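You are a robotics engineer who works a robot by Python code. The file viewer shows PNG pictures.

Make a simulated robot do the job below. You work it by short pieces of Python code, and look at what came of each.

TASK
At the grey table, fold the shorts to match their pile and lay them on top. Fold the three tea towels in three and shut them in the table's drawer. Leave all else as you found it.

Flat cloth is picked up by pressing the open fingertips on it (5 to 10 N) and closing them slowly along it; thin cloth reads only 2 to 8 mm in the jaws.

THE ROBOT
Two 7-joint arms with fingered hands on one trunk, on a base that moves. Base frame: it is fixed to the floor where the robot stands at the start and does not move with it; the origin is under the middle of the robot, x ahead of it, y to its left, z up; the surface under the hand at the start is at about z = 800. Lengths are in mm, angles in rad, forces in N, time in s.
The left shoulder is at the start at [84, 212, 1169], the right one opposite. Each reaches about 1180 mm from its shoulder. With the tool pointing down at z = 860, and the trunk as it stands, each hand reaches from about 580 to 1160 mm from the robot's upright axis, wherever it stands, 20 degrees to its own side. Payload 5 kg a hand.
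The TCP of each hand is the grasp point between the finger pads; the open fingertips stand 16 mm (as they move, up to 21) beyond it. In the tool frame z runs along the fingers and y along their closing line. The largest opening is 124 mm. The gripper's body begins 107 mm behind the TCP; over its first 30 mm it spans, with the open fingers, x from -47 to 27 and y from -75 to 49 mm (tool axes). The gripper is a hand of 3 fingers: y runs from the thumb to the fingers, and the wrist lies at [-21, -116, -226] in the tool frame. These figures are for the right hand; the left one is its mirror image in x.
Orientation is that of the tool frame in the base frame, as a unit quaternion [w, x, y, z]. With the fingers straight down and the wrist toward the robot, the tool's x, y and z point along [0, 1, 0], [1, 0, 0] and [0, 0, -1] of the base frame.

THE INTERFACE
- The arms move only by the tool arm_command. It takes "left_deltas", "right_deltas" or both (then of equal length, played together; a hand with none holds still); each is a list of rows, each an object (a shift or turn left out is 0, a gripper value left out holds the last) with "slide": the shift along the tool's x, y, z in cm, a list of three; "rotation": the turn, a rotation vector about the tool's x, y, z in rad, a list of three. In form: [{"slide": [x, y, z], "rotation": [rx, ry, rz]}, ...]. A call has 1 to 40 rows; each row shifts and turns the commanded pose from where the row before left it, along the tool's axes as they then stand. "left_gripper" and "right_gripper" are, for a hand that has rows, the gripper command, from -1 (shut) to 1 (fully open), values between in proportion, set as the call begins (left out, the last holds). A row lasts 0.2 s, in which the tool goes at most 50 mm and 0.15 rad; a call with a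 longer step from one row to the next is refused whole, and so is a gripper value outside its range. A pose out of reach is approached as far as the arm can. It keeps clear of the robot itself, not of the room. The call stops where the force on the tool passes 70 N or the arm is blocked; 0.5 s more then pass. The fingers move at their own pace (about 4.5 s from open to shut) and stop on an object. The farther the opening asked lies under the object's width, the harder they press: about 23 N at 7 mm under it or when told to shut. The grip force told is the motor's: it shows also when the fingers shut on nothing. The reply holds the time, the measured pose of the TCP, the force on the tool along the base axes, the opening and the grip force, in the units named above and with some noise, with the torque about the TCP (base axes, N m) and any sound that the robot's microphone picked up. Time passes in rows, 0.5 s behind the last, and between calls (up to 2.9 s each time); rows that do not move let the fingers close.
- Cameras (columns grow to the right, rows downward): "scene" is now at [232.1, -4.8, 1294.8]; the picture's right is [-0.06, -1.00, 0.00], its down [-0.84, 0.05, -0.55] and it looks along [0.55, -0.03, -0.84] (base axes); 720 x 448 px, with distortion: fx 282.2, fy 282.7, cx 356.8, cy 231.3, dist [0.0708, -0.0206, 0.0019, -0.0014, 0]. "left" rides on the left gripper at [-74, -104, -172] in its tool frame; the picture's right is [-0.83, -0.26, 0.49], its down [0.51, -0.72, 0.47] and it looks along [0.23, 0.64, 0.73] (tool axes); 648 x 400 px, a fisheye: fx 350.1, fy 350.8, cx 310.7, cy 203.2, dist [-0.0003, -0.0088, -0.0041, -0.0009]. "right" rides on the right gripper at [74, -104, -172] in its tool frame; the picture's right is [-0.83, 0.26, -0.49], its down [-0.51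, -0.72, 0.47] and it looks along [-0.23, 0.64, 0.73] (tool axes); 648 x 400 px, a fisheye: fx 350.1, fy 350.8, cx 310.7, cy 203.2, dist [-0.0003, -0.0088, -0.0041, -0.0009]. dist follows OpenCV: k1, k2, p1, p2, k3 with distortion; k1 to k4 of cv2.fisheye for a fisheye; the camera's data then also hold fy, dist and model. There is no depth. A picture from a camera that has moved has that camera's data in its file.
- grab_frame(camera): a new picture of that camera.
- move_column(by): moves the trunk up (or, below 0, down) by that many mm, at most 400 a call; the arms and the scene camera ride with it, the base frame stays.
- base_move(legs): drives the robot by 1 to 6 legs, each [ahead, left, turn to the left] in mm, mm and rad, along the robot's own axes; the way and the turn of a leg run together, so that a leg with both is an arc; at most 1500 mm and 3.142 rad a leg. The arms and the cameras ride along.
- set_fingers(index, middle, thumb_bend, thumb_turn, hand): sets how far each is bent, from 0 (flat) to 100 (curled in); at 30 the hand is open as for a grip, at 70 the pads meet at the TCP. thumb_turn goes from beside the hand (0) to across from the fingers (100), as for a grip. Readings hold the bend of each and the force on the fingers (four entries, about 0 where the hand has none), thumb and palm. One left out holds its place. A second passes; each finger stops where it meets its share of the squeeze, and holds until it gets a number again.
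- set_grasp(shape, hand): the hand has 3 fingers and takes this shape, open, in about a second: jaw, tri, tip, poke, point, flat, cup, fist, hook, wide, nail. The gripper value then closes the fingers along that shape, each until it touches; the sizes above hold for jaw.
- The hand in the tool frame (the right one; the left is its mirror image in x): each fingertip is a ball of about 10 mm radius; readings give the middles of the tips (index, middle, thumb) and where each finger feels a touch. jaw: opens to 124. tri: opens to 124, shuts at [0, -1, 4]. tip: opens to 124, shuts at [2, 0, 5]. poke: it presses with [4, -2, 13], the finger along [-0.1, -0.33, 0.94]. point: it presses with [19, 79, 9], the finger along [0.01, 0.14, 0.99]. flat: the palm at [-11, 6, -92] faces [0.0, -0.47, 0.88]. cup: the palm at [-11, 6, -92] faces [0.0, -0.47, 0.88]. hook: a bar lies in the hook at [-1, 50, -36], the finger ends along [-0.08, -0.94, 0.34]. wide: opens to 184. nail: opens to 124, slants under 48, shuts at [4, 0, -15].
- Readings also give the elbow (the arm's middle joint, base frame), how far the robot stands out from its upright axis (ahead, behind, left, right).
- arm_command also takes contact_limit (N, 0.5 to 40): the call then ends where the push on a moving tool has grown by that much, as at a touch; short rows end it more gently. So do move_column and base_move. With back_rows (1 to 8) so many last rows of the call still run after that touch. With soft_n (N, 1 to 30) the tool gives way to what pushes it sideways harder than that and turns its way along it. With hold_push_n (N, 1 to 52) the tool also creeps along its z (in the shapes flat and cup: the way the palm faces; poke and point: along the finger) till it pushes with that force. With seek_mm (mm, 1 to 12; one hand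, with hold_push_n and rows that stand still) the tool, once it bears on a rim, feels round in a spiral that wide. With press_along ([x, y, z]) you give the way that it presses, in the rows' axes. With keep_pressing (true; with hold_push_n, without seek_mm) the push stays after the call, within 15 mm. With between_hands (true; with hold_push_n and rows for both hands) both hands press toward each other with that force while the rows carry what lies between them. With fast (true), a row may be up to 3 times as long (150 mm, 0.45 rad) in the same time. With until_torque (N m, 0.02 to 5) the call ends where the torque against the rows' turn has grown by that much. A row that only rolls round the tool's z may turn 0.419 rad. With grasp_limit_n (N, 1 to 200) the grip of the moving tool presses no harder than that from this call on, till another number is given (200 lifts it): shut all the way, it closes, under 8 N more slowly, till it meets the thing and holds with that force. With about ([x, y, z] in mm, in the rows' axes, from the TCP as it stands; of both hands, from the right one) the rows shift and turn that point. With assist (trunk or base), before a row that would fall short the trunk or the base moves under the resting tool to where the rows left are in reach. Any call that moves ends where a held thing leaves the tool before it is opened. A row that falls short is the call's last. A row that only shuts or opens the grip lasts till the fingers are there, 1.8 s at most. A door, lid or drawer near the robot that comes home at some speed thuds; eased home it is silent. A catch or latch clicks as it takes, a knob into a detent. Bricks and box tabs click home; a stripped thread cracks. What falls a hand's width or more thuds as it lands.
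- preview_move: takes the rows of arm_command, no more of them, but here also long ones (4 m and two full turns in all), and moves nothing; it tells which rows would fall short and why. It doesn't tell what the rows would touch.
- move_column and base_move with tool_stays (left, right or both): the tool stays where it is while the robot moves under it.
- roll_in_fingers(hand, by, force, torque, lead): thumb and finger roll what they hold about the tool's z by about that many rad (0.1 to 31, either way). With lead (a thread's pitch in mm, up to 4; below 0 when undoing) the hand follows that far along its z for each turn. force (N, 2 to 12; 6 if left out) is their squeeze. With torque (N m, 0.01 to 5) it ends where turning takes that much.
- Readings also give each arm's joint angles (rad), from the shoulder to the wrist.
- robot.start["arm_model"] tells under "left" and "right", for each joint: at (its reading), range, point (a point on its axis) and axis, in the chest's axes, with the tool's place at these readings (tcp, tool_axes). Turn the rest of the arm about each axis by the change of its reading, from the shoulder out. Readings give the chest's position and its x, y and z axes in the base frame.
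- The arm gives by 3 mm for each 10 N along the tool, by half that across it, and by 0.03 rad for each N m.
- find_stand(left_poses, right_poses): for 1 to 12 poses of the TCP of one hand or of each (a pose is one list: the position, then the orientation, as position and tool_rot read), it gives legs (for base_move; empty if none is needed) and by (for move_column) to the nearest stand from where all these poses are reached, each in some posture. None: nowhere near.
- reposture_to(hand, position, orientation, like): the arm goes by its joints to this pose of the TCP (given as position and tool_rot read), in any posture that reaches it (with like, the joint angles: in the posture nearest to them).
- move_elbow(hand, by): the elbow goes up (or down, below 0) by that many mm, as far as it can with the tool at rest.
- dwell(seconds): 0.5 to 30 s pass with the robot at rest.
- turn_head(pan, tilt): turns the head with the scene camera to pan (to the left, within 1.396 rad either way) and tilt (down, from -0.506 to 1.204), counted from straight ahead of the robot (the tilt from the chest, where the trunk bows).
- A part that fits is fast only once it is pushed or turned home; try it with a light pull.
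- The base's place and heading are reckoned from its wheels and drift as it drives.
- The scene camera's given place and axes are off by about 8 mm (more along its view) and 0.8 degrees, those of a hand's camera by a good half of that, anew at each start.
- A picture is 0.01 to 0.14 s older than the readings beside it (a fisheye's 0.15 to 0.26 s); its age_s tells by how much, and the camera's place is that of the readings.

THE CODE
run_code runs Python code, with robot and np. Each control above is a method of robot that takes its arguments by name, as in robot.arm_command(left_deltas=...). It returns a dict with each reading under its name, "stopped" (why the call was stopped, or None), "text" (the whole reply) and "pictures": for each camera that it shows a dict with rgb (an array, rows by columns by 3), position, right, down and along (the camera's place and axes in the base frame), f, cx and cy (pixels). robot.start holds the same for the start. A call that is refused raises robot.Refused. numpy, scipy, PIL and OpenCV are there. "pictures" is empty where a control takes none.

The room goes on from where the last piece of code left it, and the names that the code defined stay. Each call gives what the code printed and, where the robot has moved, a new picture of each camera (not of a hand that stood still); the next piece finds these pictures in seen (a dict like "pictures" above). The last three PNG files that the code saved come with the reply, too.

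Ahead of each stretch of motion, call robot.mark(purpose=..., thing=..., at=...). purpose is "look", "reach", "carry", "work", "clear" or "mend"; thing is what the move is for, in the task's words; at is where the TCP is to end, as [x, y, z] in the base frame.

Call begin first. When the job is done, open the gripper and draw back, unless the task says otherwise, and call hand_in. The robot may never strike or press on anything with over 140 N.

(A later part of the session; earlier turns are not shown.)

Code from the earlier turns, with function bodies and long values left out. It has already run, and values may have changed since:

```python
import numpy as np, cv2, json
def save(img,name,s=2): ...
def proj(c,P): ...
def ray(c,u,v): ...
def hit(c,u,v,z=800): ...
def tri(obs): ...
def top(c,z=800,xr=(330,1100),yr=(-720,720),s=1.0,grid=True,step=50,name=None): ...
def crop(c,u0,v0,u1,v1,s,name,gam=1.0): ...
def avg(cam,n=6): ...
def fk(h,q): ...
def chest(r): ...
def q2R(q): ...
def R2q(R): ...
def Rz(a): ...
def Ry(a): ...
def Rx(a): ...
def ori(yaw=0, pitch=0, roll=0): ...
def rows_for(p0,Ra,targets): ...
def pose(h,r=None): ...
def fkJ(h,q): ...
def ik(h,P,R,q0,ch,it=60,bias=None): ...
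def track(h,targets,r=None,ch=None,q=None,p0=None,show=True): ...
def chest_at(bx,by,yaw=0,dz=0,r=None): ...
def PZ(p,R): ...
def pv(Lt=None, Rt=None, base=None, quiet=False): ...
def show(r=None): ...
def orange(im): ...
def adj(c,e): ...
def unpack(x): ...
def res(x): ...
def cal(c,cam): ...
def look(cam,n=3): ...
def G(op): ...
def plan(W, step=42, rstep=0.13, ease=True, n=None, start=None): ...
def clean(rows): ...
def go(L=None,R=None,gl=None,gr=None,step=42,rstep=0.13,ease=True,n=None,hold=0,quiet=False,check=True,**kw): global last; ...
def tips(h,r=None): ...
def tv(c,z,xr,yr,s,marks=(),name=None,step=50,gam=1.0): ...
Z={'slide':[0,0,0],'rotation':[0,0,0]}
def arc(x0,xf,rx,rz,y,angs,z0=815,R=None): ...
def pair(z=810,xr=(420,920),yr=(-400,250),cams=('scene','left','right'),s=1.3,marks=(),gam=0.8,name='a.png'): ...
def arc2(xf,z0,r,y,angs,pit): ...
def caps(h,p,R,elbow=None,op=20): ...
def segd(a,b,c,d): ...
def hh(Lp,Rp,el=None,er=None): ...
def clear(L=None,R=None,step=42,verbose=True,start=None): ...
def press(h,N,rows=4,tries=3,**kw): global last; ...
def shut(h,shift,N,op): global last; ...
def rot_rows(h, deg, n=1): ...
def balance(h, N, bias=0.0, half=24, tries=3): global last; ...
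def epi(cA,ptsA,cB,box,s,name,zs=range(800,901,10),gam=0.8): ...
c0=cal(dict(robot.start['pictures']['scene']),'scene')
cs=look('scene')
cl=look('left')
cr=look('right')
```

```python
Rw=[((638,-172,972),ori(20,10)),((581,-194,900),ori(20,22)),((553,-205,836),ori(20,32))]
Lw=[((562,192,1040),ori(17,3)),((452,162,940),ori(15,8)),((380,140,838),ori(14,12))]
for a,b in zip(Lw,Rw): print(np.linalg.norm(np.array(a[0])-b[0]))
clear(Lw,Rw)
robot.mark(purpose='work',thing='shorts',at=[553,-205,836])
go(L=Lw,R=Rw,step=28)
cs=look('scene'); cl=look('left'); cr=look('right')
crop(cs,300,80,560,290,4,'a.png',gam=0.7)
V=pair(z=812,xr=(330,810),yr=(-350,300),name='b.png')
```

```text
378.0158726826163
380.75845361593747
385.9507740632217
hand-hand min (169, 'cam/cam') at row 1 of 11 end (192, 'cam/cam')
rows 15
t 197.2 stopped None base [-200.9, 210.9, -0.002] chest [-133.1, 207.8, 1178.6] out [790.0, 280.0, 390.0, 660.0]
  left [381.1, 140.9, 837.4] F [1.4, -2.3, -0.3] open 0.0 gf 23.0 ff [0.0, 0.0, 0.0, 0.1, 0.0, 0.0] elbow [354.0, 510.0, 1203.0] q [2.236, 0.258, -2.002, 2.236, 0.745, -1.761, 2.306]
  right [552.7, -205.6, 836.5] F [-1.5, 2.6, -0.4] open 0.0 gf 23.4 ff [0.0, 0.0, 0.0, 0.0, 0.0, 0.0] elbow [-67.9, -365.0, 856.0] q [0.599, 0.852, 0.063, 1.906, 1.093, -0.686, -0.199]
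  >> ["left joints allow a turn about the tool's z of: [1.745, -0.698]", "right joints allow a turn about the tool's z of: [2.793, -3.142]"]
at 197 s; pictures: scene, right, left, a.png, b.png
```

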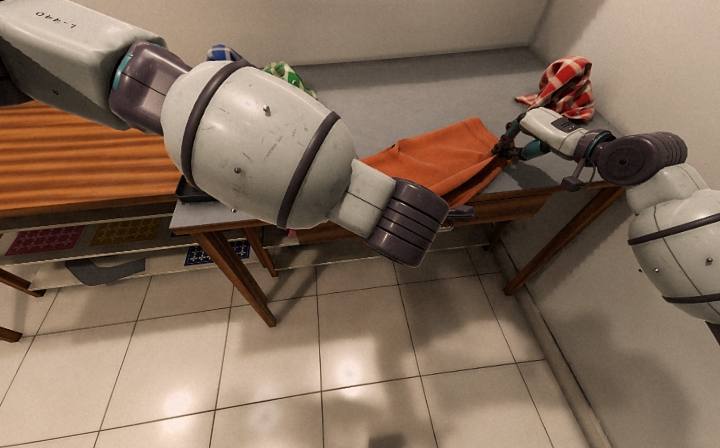

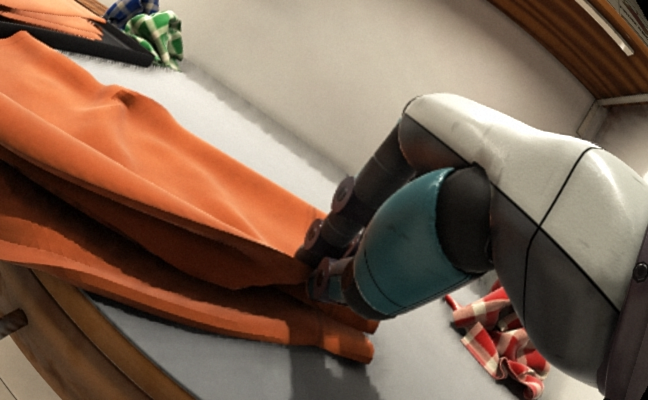

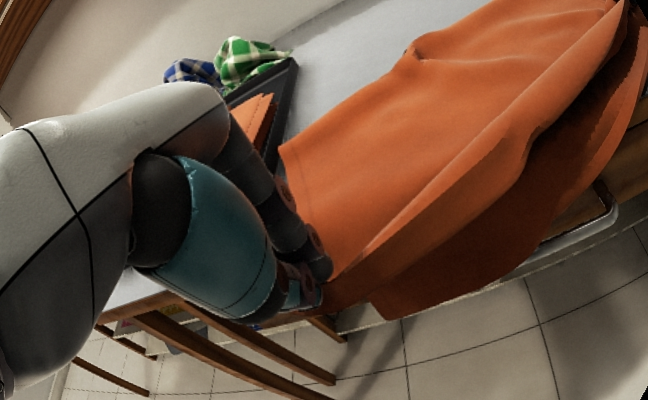

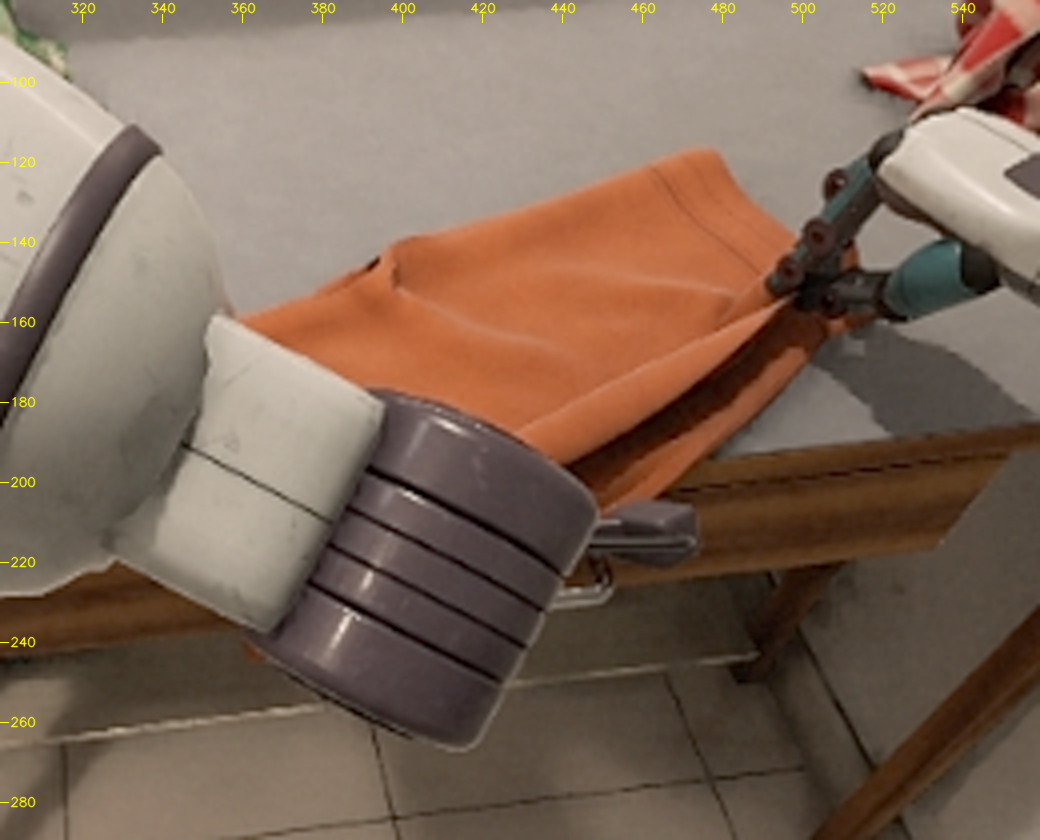

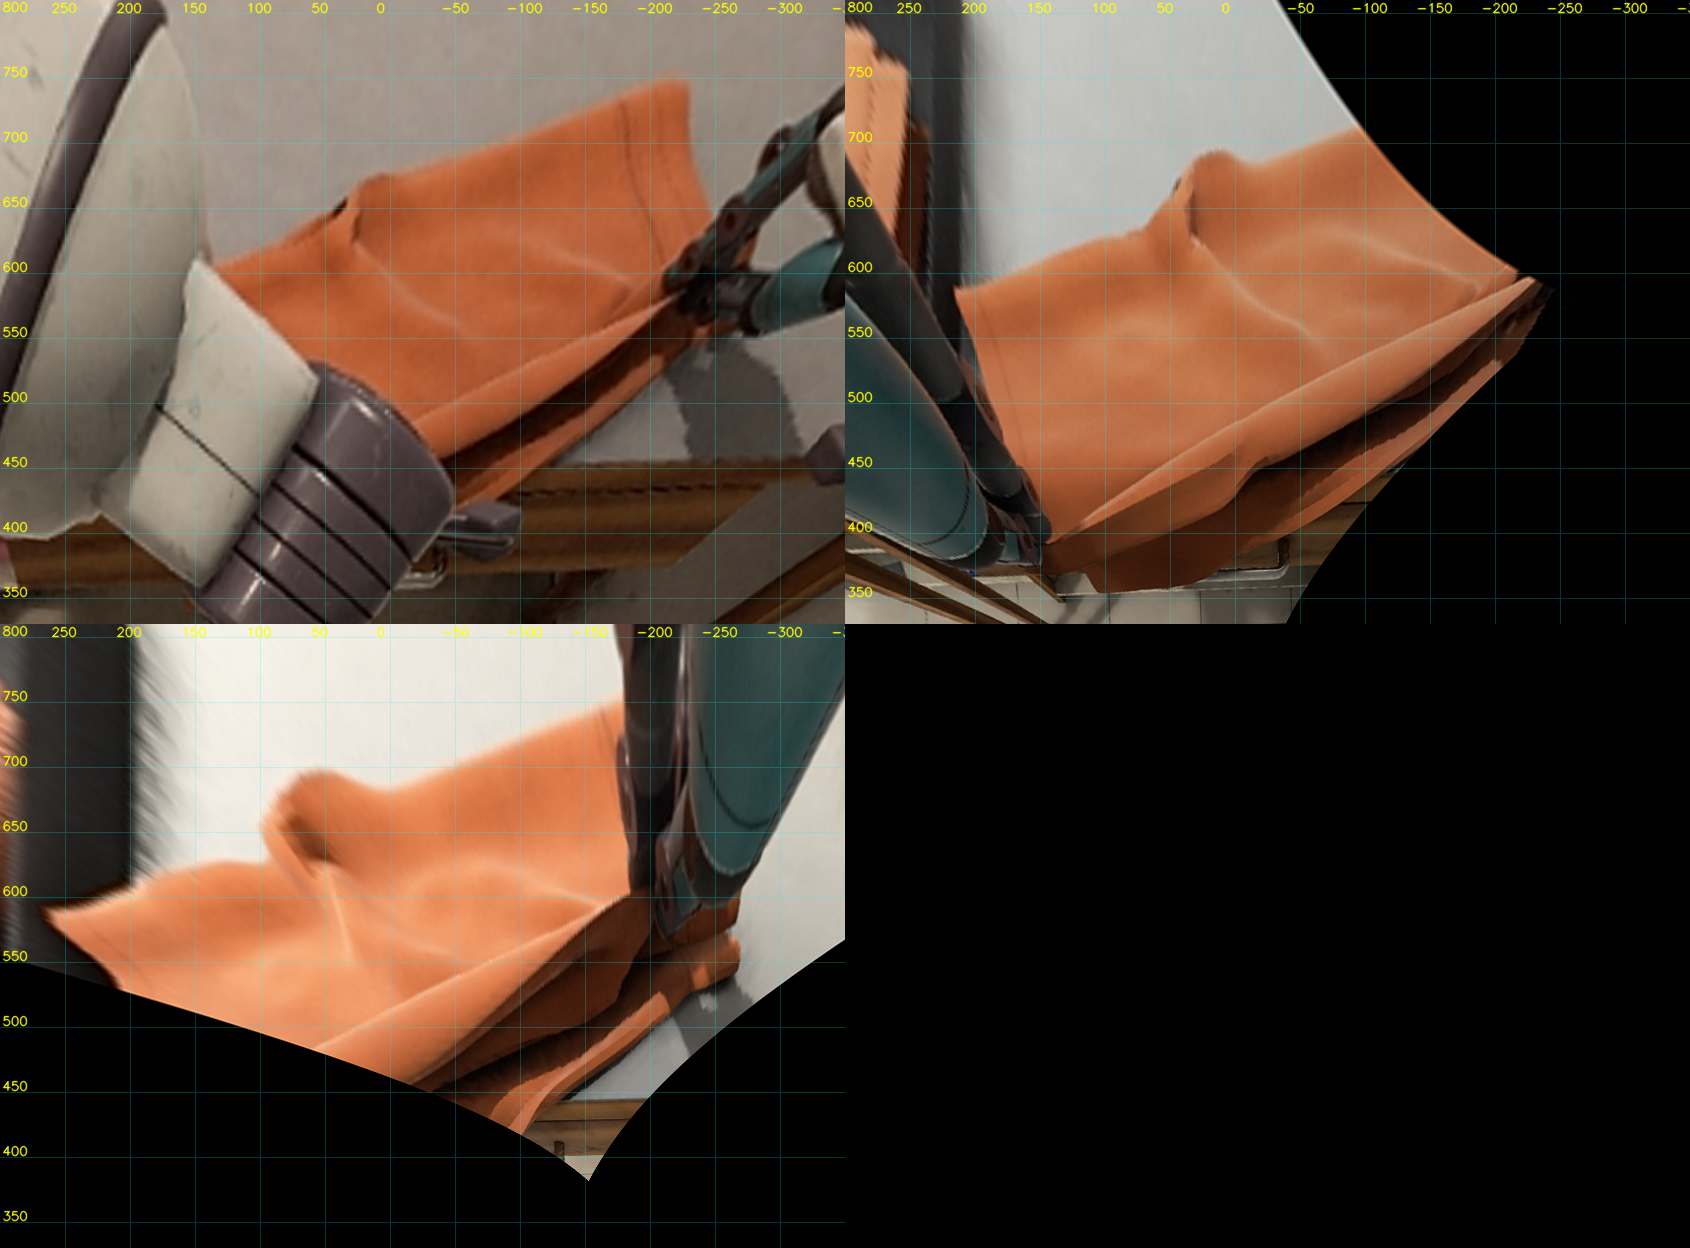

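```python
crop(cr,0,20,420,400,3,'a.png',gam=0.65)
crop(cl,240,0,648,360,3,'b.png',gam=0.65)
crop(cs,420,100,560,220,8,'c.png',gam=0.65)
```

```text
at 197 s; pictures: a.png, b.png, c.png
```

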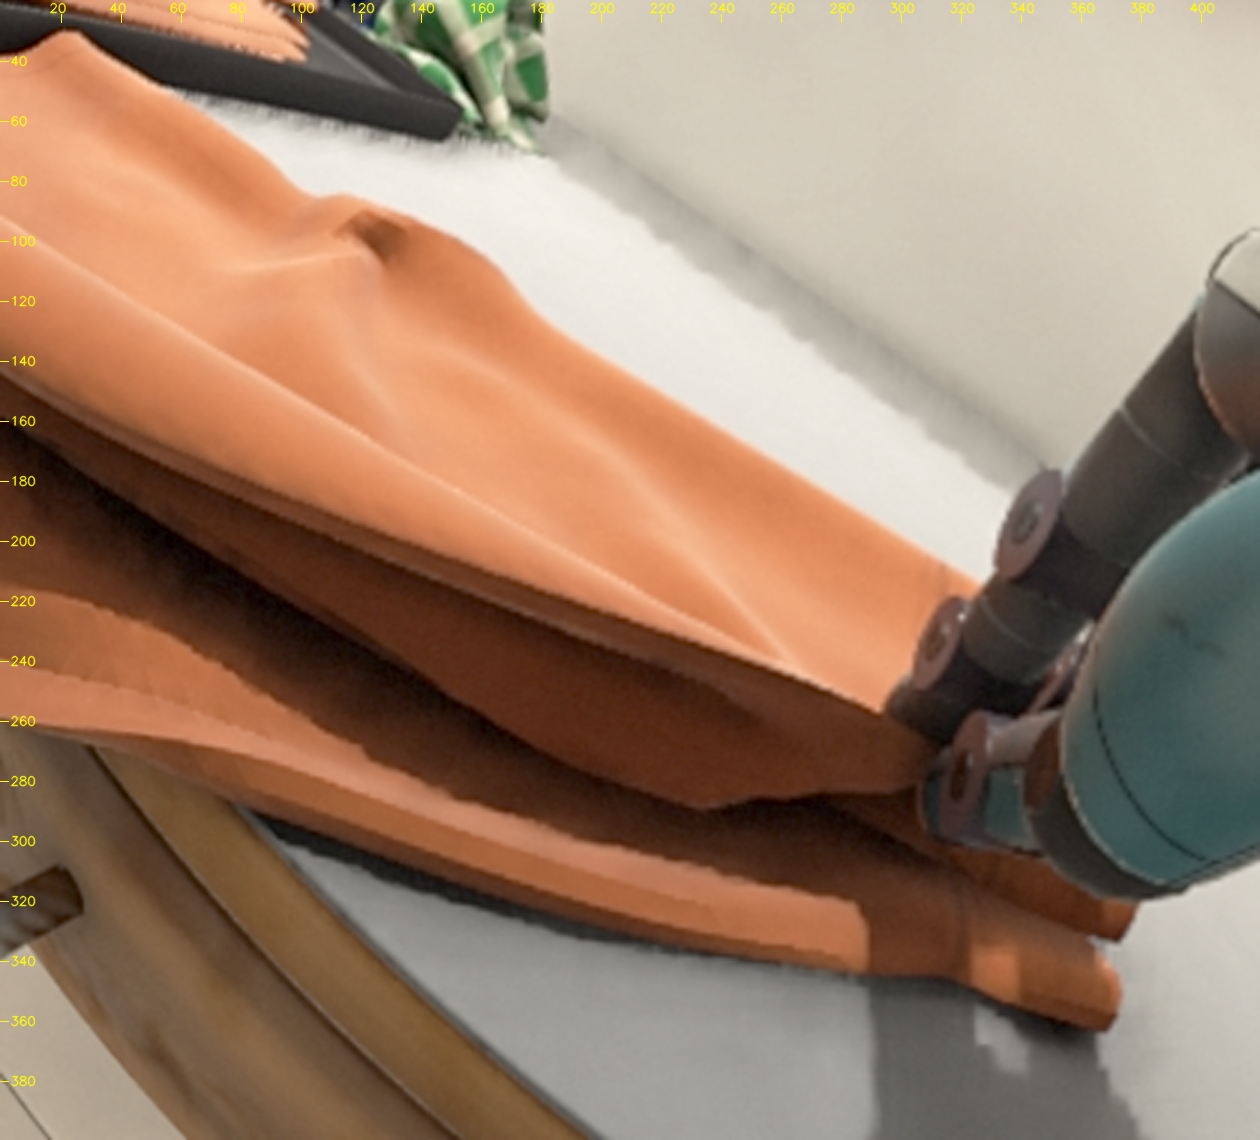

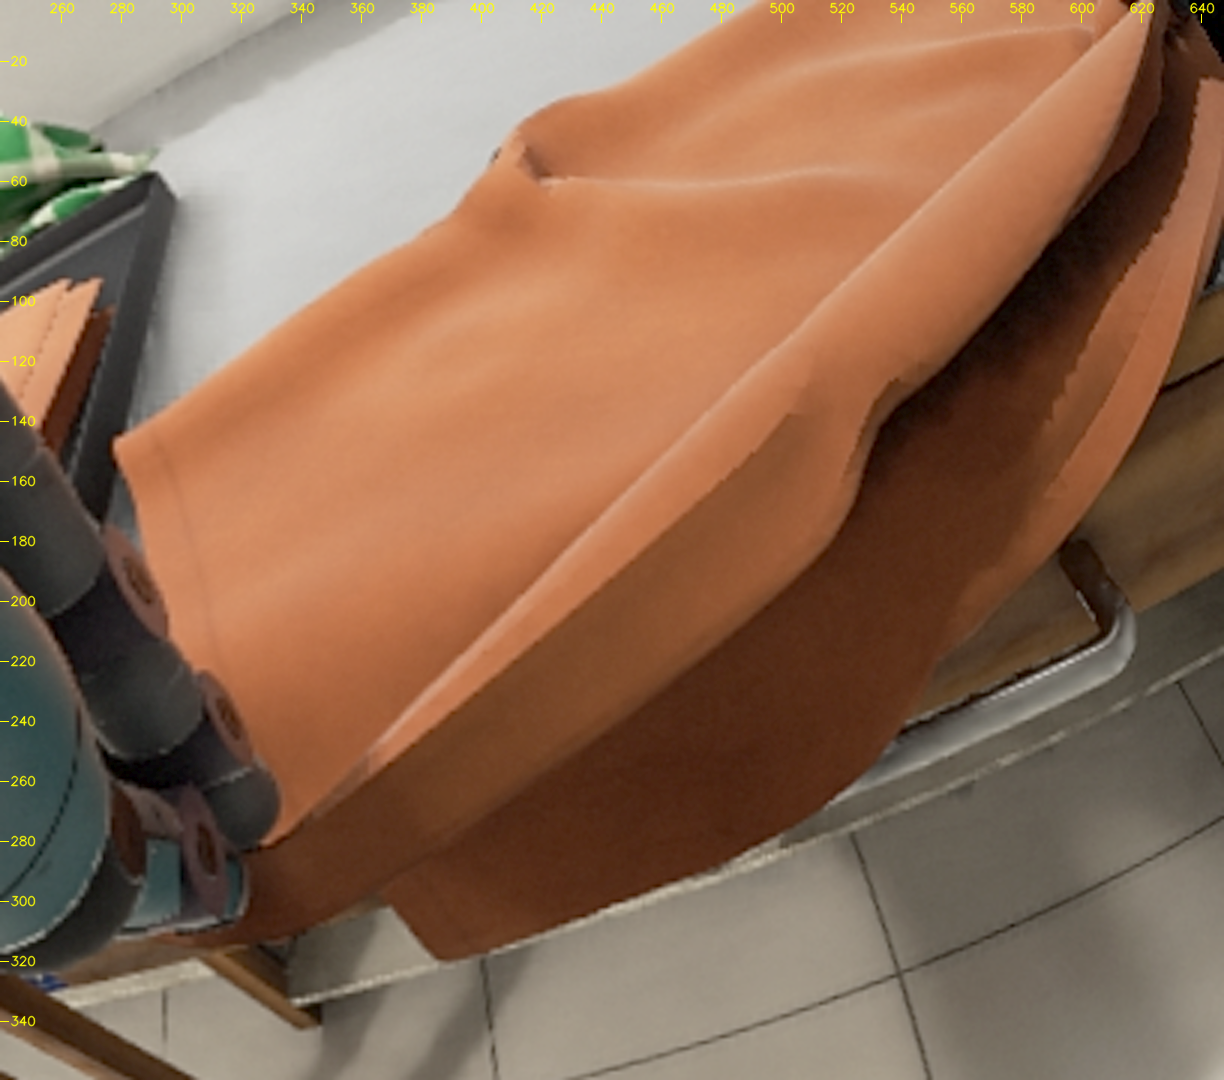

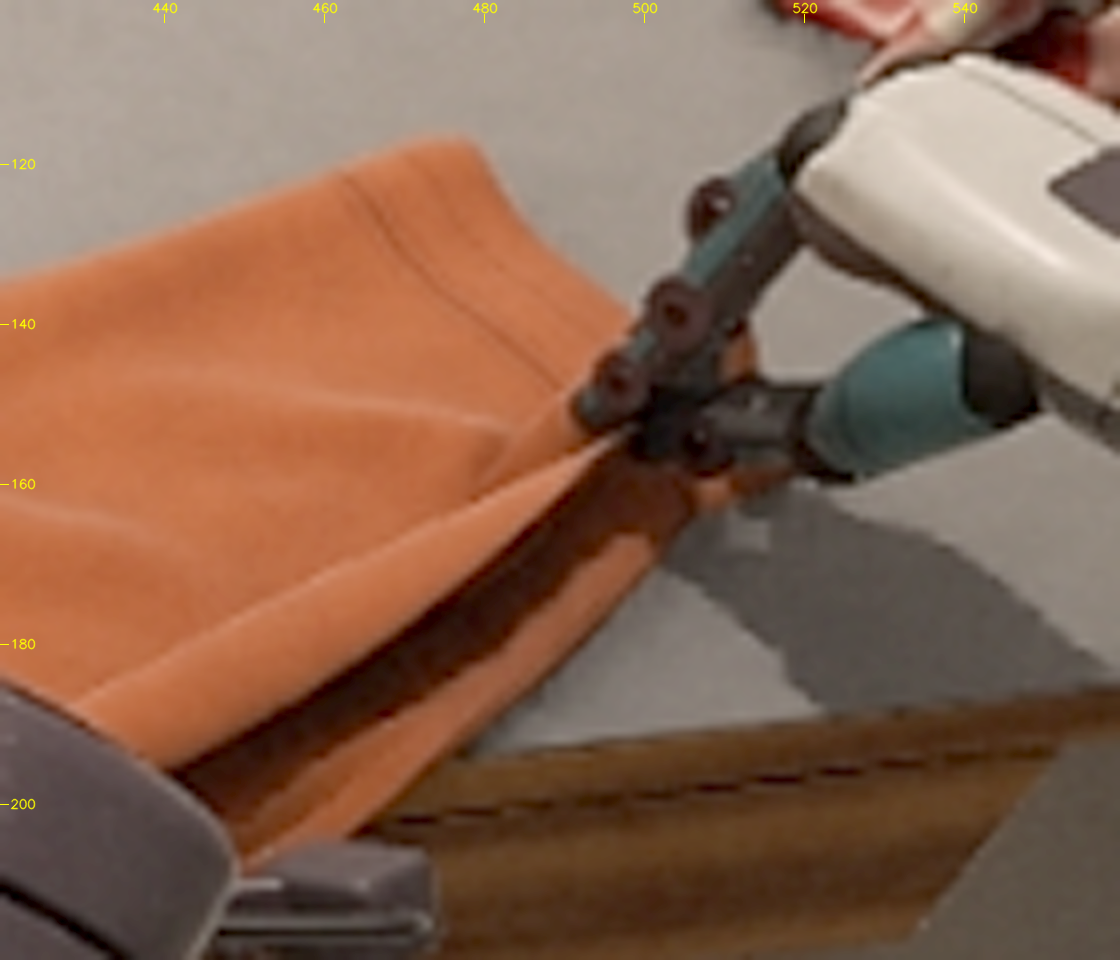

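```python
print('top waist corner',hit(cr,373,333,820),hit(cr,373,333,830),hit(cr,373,333,812))
print('low waist corner',hit(cr,370,362,802),hit(cr,372,350,812))
print('tri top waist',tri([(cs,513.5,144),(cr,378,322)]))
for z in (810,820,830,840): print(z,'top notch L',hit(cl,535,128,z),hit(cl,520,172,z))
for z in (760,770,780,790): print(z,'low notch L',hit(cl,553,218,z),hit(cl,535,250,z))
for z in (790,800,810): print(z,'low seam R',hit(cr,0,260,z),hit(cr,80,288,z),'top seam',hit(cr,0,150,z+30),hit(cr,120,205,z+30))
print('fold', hit(cs,476,117,820),hit(cs,398,139,835),tri([(cs,398,139.5),(cl,415,40),(cr,118,85)]))
print('inner corner',tri([(cl,278,147),(cr,23,30)]))
```

```text
top waist corner [ 566.5 -261.3  820. ] [ 547.2 -255.5  830. ] [ 581.9 -266.   812. ]
low waist corner [ 562.5 -273.9  802. ] [ 560.6 -267.7  812. ]
tri top waist (array([ 614.2, -274.1,  809.7]), [3.9, 3.9])
810 top notch L [460.2 -22.1 810. ] [426.9   4.5 810. ]
820 top notch L [449.2 -18.4 820. ] [417.8   6.7 820. ]
830 top notch L [438.1 -14.6 830. ] [408.7   8.9 830. ]
840 top notch L [427.  -10.9 840. ] [399.5  11.1 840. ]
760 low notch L [418.5 -13.9 760. ] [398.9   8.4 760. ]
770 low notch L [411.8 -11.4 770. ] [393.1   9.9 770. ]
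780 low notch L [405.1  -8.9 780. ] [387.3  11.4 780. ]
790 low notch L [398.4  -6.3 790. ] [381.5  13.  790. ]
790 low seam R [428.2 -83.2 790. ] [ 459.6 -117.   790. ] top seam [446.7 -34.1 820. ] [496.3 -97.3 820. ]
800 low seam R [423.1 -91.5 800. ] [ 452.2 -122.8  800. ] top seam [438.5 -49.2 830. ] [ 483.5 -106.6  830. ]
810 low seam R [418.  -99.8 810. ] [ 444.8 -128.7  810. ] top seam [430.3 -64.3 840. ] [ 470.7 -115.9  840. ]
fold [ 736.1 -215.5  820. ] [645.6  28.2 835. ] (array([605.6,  35.4, 845.9]), [14.2, 5.4, 14.1])
inner corner (array([553.5, 197.6, 828.9]), [0.6, 0.6])
at 197 s; pictures: none, as the robot has not moved
```

```python
Rw=[((520,-215,856),ori(20,36)),((440,-160,862),ori(19,46)),((372,-56,838),ori(17,55))]
clear(None,Rw)
pv(None,Rw)
robot.mark(purpose='clear',thing='shorts',at=[520,-215,856])
last=robot.arm_command(right_deltas=clean(rows_for(*pose('right'),[((550,-206,838),ori(20,32))]))+[Z]*3,right_gripper=G(44))
show()
robot.mark(purpose='reach',thing='shorts',at=[372,-56,838])
go(R=Rw,step=35)
cs=look('scene'); cl=look('left'); cr=look('right')
crop(cs,300,80,560,290,4,'a.png',gam=0.7)
crop(cr,0,0,648,400,2,'b.png',gam=0.65)
crop(cl,240,0,648,360,3,'c.png',gam=0.65)
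```

```text
hand-hand min (74, 'cam/palm') at row 8 of 8 end (74, 'cam/palm')
None every row is in reach
t 198.5 stopped None base [-201.0, 210.9, -0.002] chest [-133.3, 207.9, 1178.6] out [810.0, 280.0, 390.0, 660.0]
  left [380.6, 141.2, 837.3] F [0.3, -0.7, -0.3] open 0.0 gf 22.8 ff [0.0, 0.0, 0.0, 0.0, 0.0, 0.0] elbow [354.1, 510.1, 1203.9] q [2.236, 0.258, -2.002, 2.238, 0.747, -1.759, 2.302]
  right [550.5, -206.2, 837.8] F [-0.2, 0.4, -0.6] open 44.5 gf 0.1 ff [0.0, 0.0, 0.0, 0.0, 0.0, 0.0] elbow [-70.0, -366.0, 858.0] q [0.593, 0.855, 0.068, 1.909, 1.094, -0.688, -0.195]
  >> ["right joints allow a turn about the tool's z of: [2.793, -3.142]"]
rows 10
t 201.3 stopped None base [-200.9, 210.9, -0.002] chest [-133.3, 208.0, 1178.9] out [630.0, 280.0, 390.0, 500.0]
  left [380.7, 141.2, 837.4] F [0.2, -0.6, -0.4] open 0.0 gf 23.4 ff [0.0, 0.0, 0.0, 0.0, 0.1, 0.0] elbow [354.1, 510.1, 1203.9] q [2.236, 0.258, -2.002, 2.236, 0.747, -1.759, 2.302]
  right [371.5, -55.5, 838.5] F [-0.3, 0.3, -0.5] open 44.8 gf 0.0 ff [0.1, 0.1, 0.0, 0.0, 0.1, 0.0] elbow [-290.0, -214.0, 773.9] q [0.063, 0.44, 0.194, 2.363, 0.897, -0.272, -0.377]
  >> ["right joints allow a turn about the tool's z of: [0.349, -1.047]"]
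at 201 s; pictures: scene, right, a.png, b.png, c.png
```

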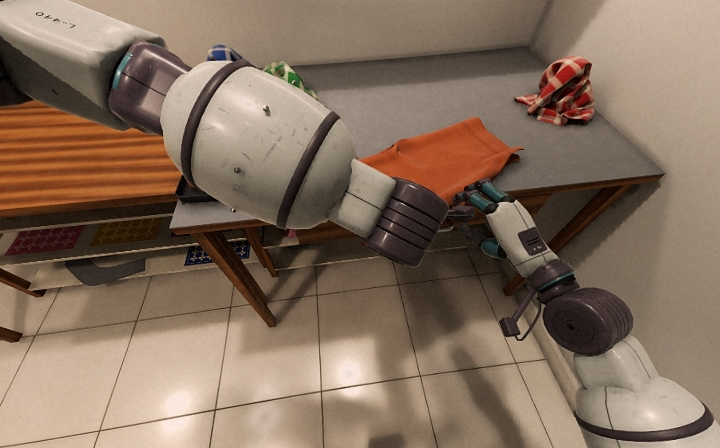

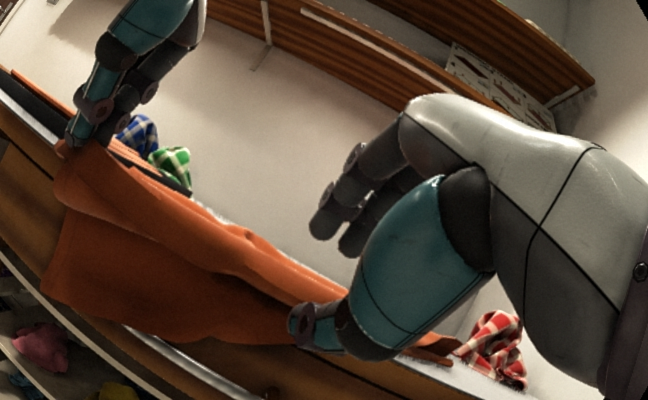

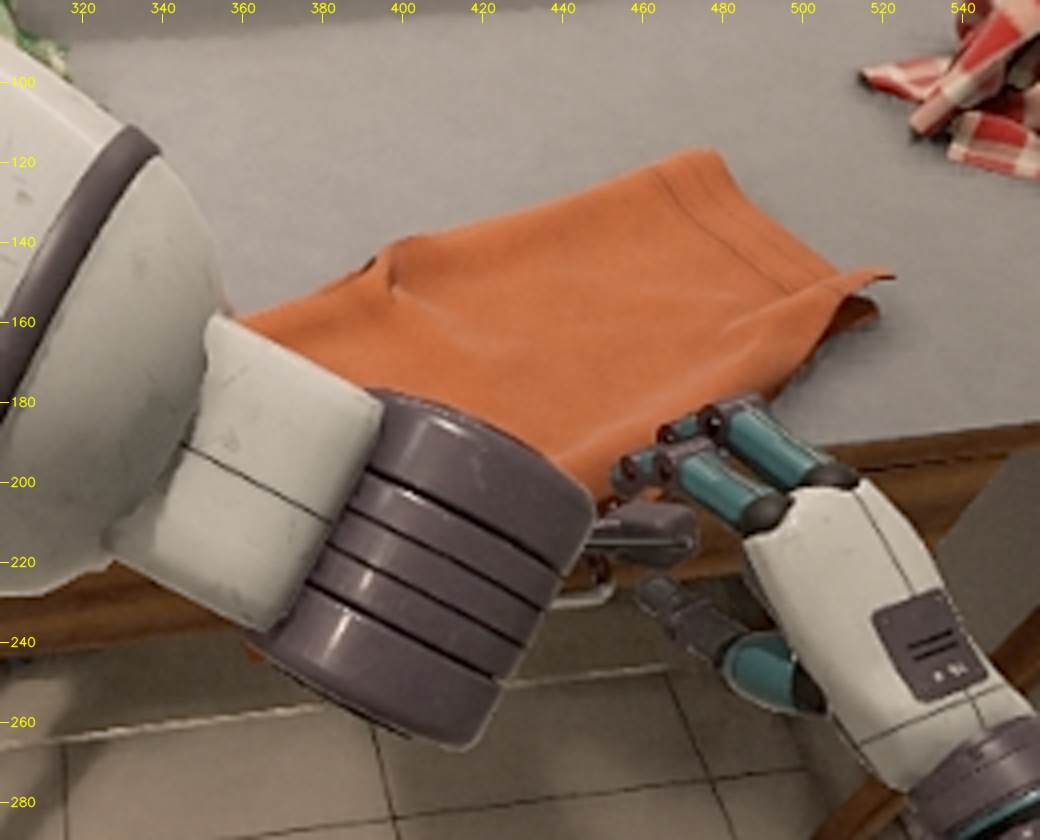

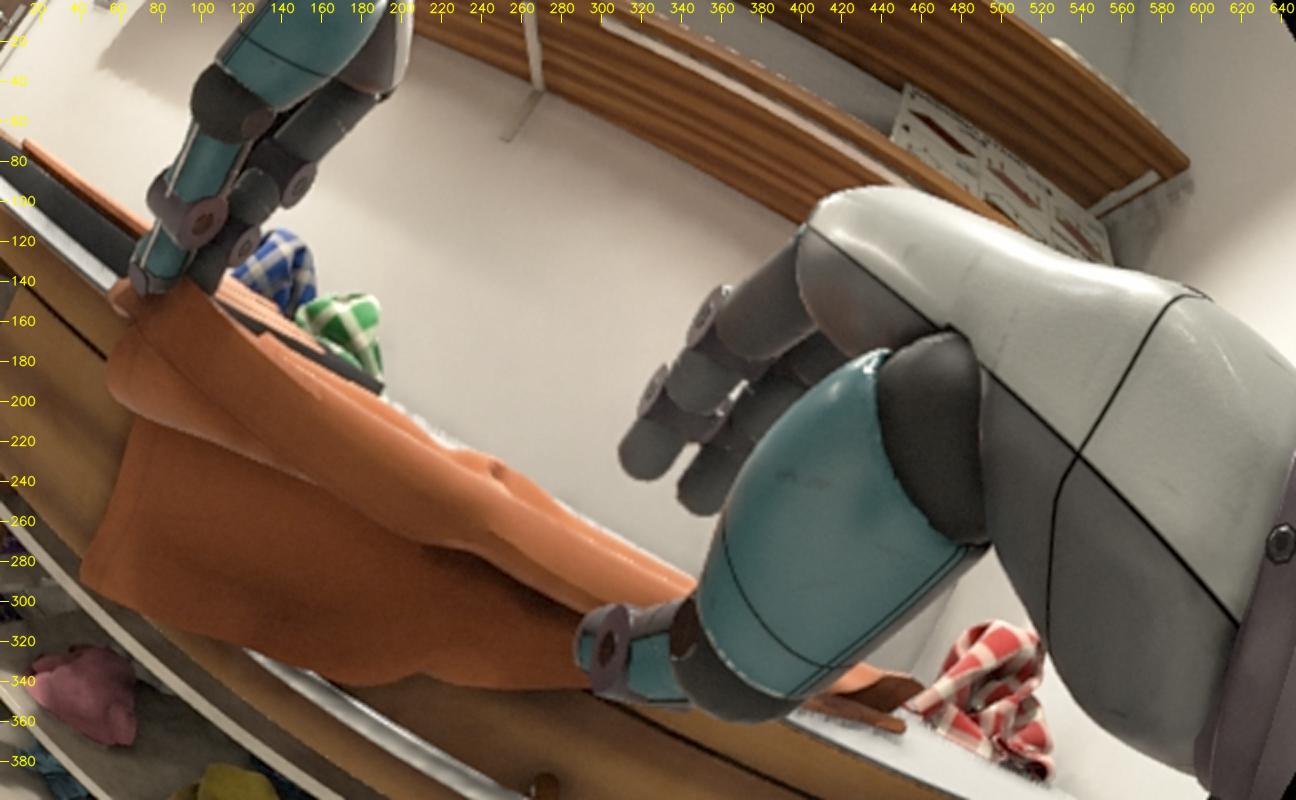

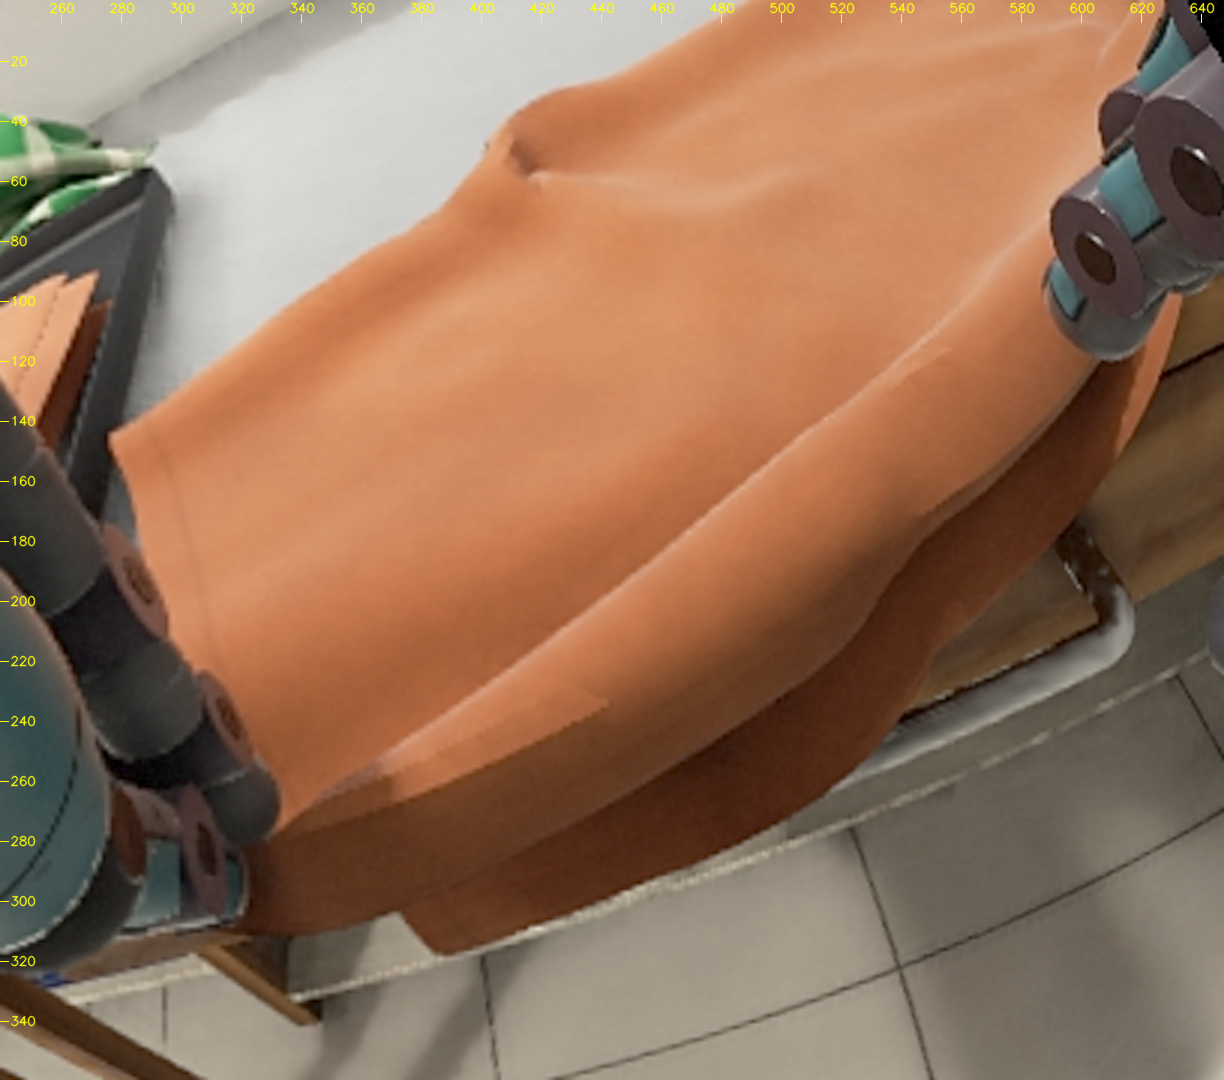

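```python
print('top notch',tri([(cl,545,178),(cr,232,272)]))
print('low notch',tri([(cl,553,215),(cr,212,337)]))
print('low hem corner',tri([(cl,387,317),(cr,40,288)]))
print('top waist corner',tri([(cs,523,148.5),(cr,461,345)]),'low',tri([(cs,519,158),(cr,452,362)]))
epi(cl,[(565,162),(590,138),(575,195),(600,168)],cr,(170,220,340,380),6,'a.png',zs=range(760,851,10),gam=0.6)
cr8=look('right',8)
crop(cr8,420,20,580,150,8,'b.png',gam=0.9)
print(tri([(cl,412,48),(cr,245,230),(cs,396,144)]))
```

```text
top notch (array([413.9,  -5.5, 807.2]), [3.5, 3.5])
low notch (array([425.1, -14.2, 750.1]), [2.9, 2.9])
low hem corner (array([419.9, 154.6, 683.5]), [1.9, 1.9])
top waist corner (array([ 573. , -276. ,  831.4]), [1.7, 1.7]) low (array([ 566.6, -274. ,  807.2]), [1.1, 1.1])
(array([628.1,  38.9, 829.3]), [3.2, 6.1, 4.4])
at 201 s; pictures: a.png, b.png
```

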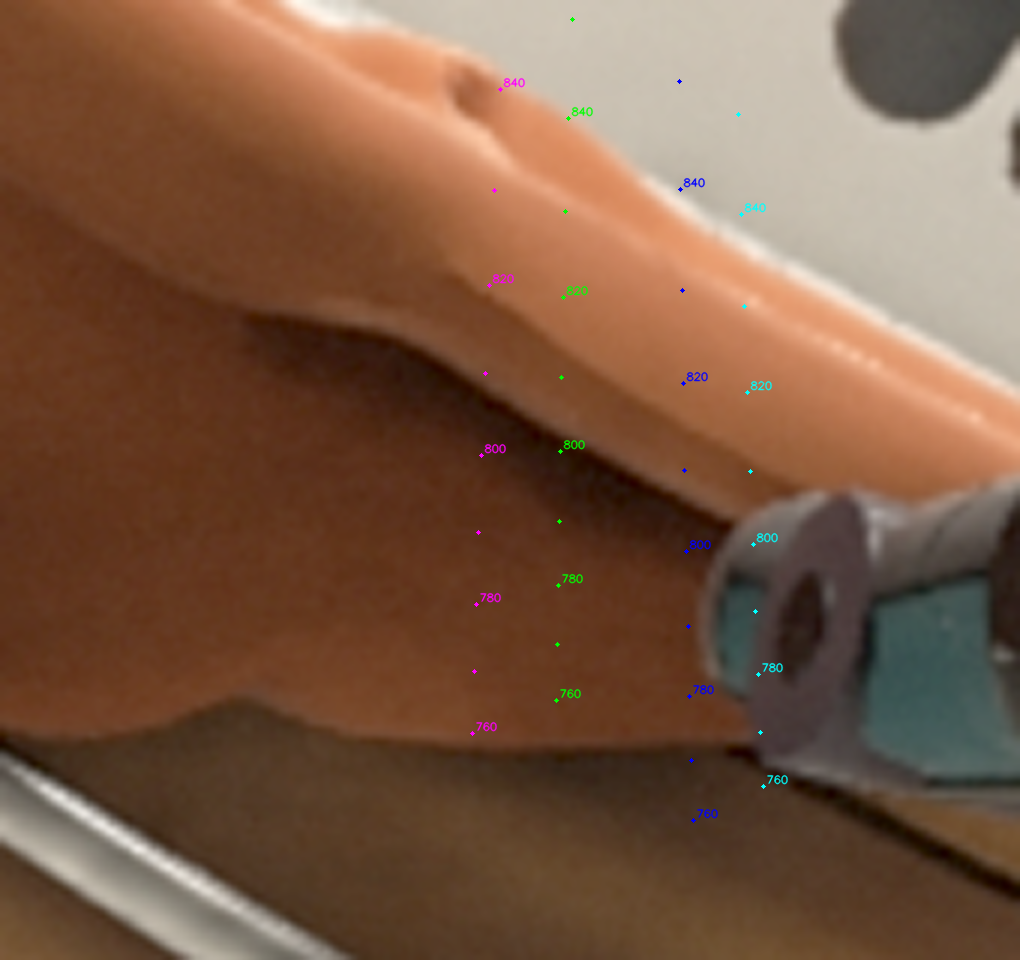

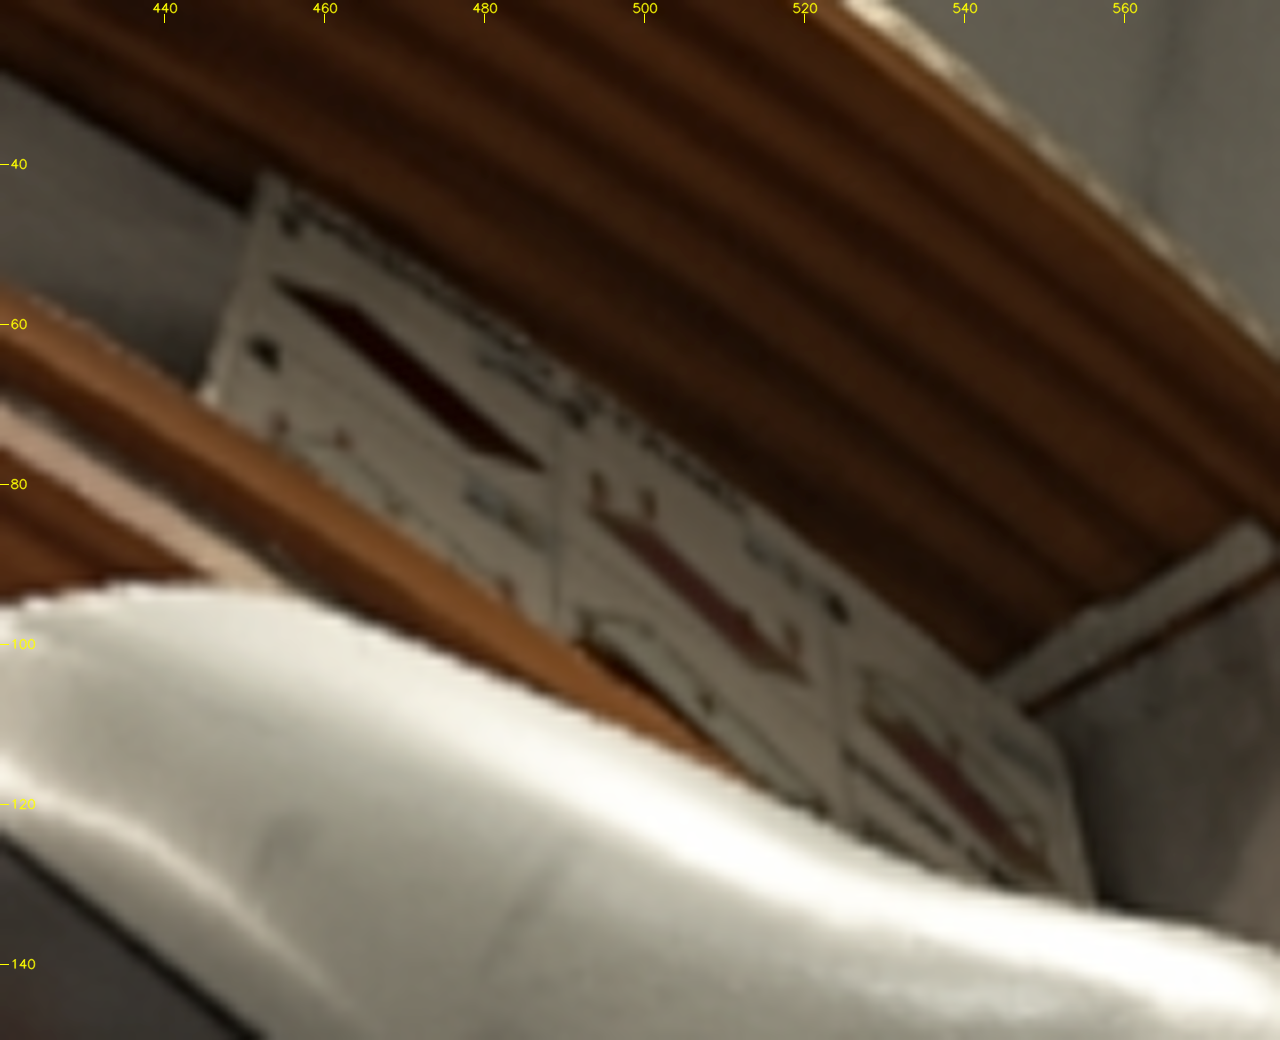

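```python
print('top',hit(cl,565,162,802),hit(cl,590,138,803))
print('low',hit(cl,575,195,757),hit(cl,600,168,773))
epi(cl,[(610,153),(620,133),(627,112)],cs,(430,180,500,240),14,'a.png',zs=range(760,821,10),gam=0.6)
print(tips('right'))
for p in (60,70,80,90):
    pv(None,[((400,-50,803),ori(17,p)),((445,-30,803),ori(17,p))])
    print(p,hh(pose('left'),(np.array([445,-30,803.]),ori(17,p))))
```

```text
top [426.4 -29.3 802. ] [436.5 -56.7 803. ]
low [431.1 -39.4 757. ] [432.9 -64.1 773. ]
[[390.2 -41.6 861.9]
 [398.3 -64.5 861.9]
 [355.9 -60.6 810.1]]
None every row is in reach
60 (110, 'cam/palm')
None every row is in reach
70 (118, 'cam/palm')
None every row is in reach
80 (130, 'cam/palm')
None every row is in reach
90 (138, 'fingers/fingers')
at 201 s; pictures: scene, a.png
```

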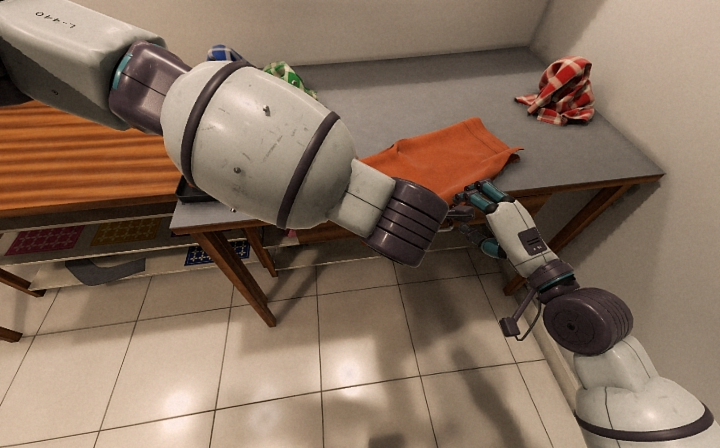

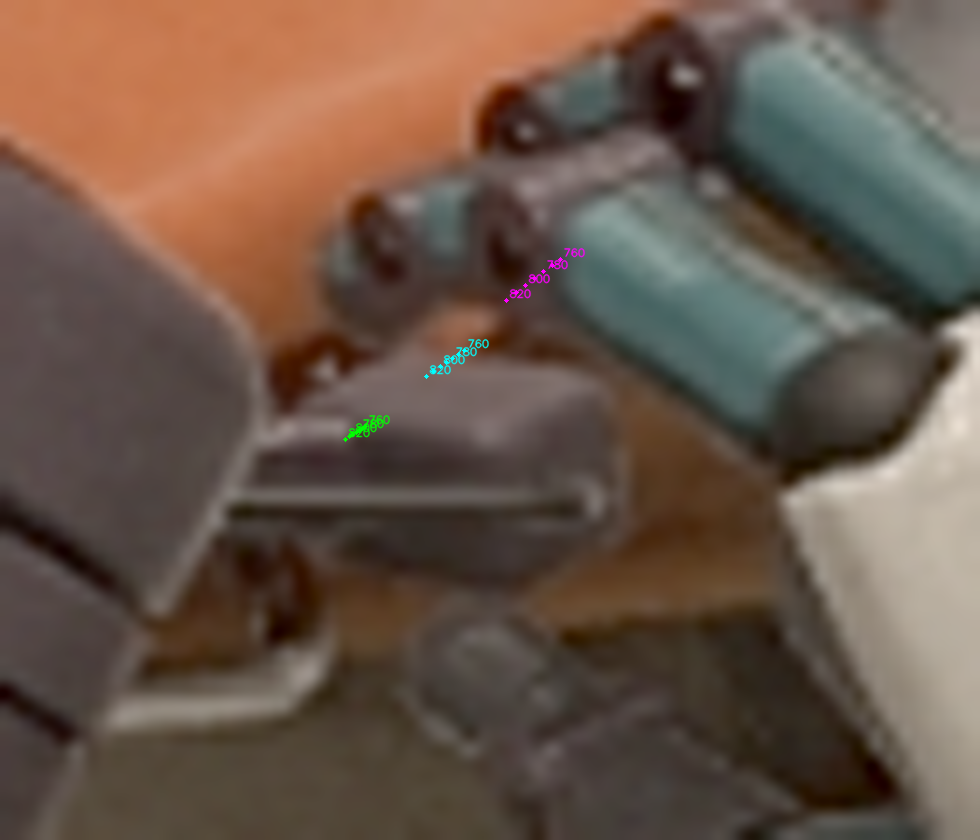

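```python
robot.mark(purpose='reach',thing='shorts',at=[412,-66,803])
go(R=[((385,-66,815),ori(16,66)),((412,-66,803),ori(15,75))],gr=G(84),step=12,rstep=0.06)
print(tips('right'))
cs=look('scene'); cl=look('left'); cr=look('right')
crop(cr,100,150,420,400,4,'a.png',gam=0.6)
crop(cl,440,0,648,300,4,'b.png',gam=0.65)
```

```text
rows 8
t 203.4 stopped None base [-201.0, 210.9, -0.002] chest [-133.4, 208.1, 1179.3] out [650.0, 280.0, 390.0, 620.0]
  left [380.7, 141.1, 837.3] F [0.3, -0.3, -0.6] open 0.0 gf 23.0 ff [0.0, 0.0, 0.1, 0.0, 0.0, 0.1] elbow [354.1, 510.1, 1203.9] q [2.234, 0.258, -2.004, 2.236, 0.747, -1.759, 2.304]
  right [412.7, -65.3, 802.0] F [-0.3, 0.5, -0.3] open 81.2 gf 0.0 ff [0.0, 0.1, 0.0, 0.1, 0.0, 0.0] elbow [-226.0, -315.1, 819.9] q [0.155, 0.719, -0.155, 2.065, 0.89, 0.504, -0.342]
  >> ["right joints allow a turn about the tool's z of: [0.698, -1.745]"]
[[427.7 -52.8 850. ]
 [435.3 -75.9 849. ]
 [402.6 -67.8 749.6]]
at 203 s; pictures: scene, right, a.png, b.png
```

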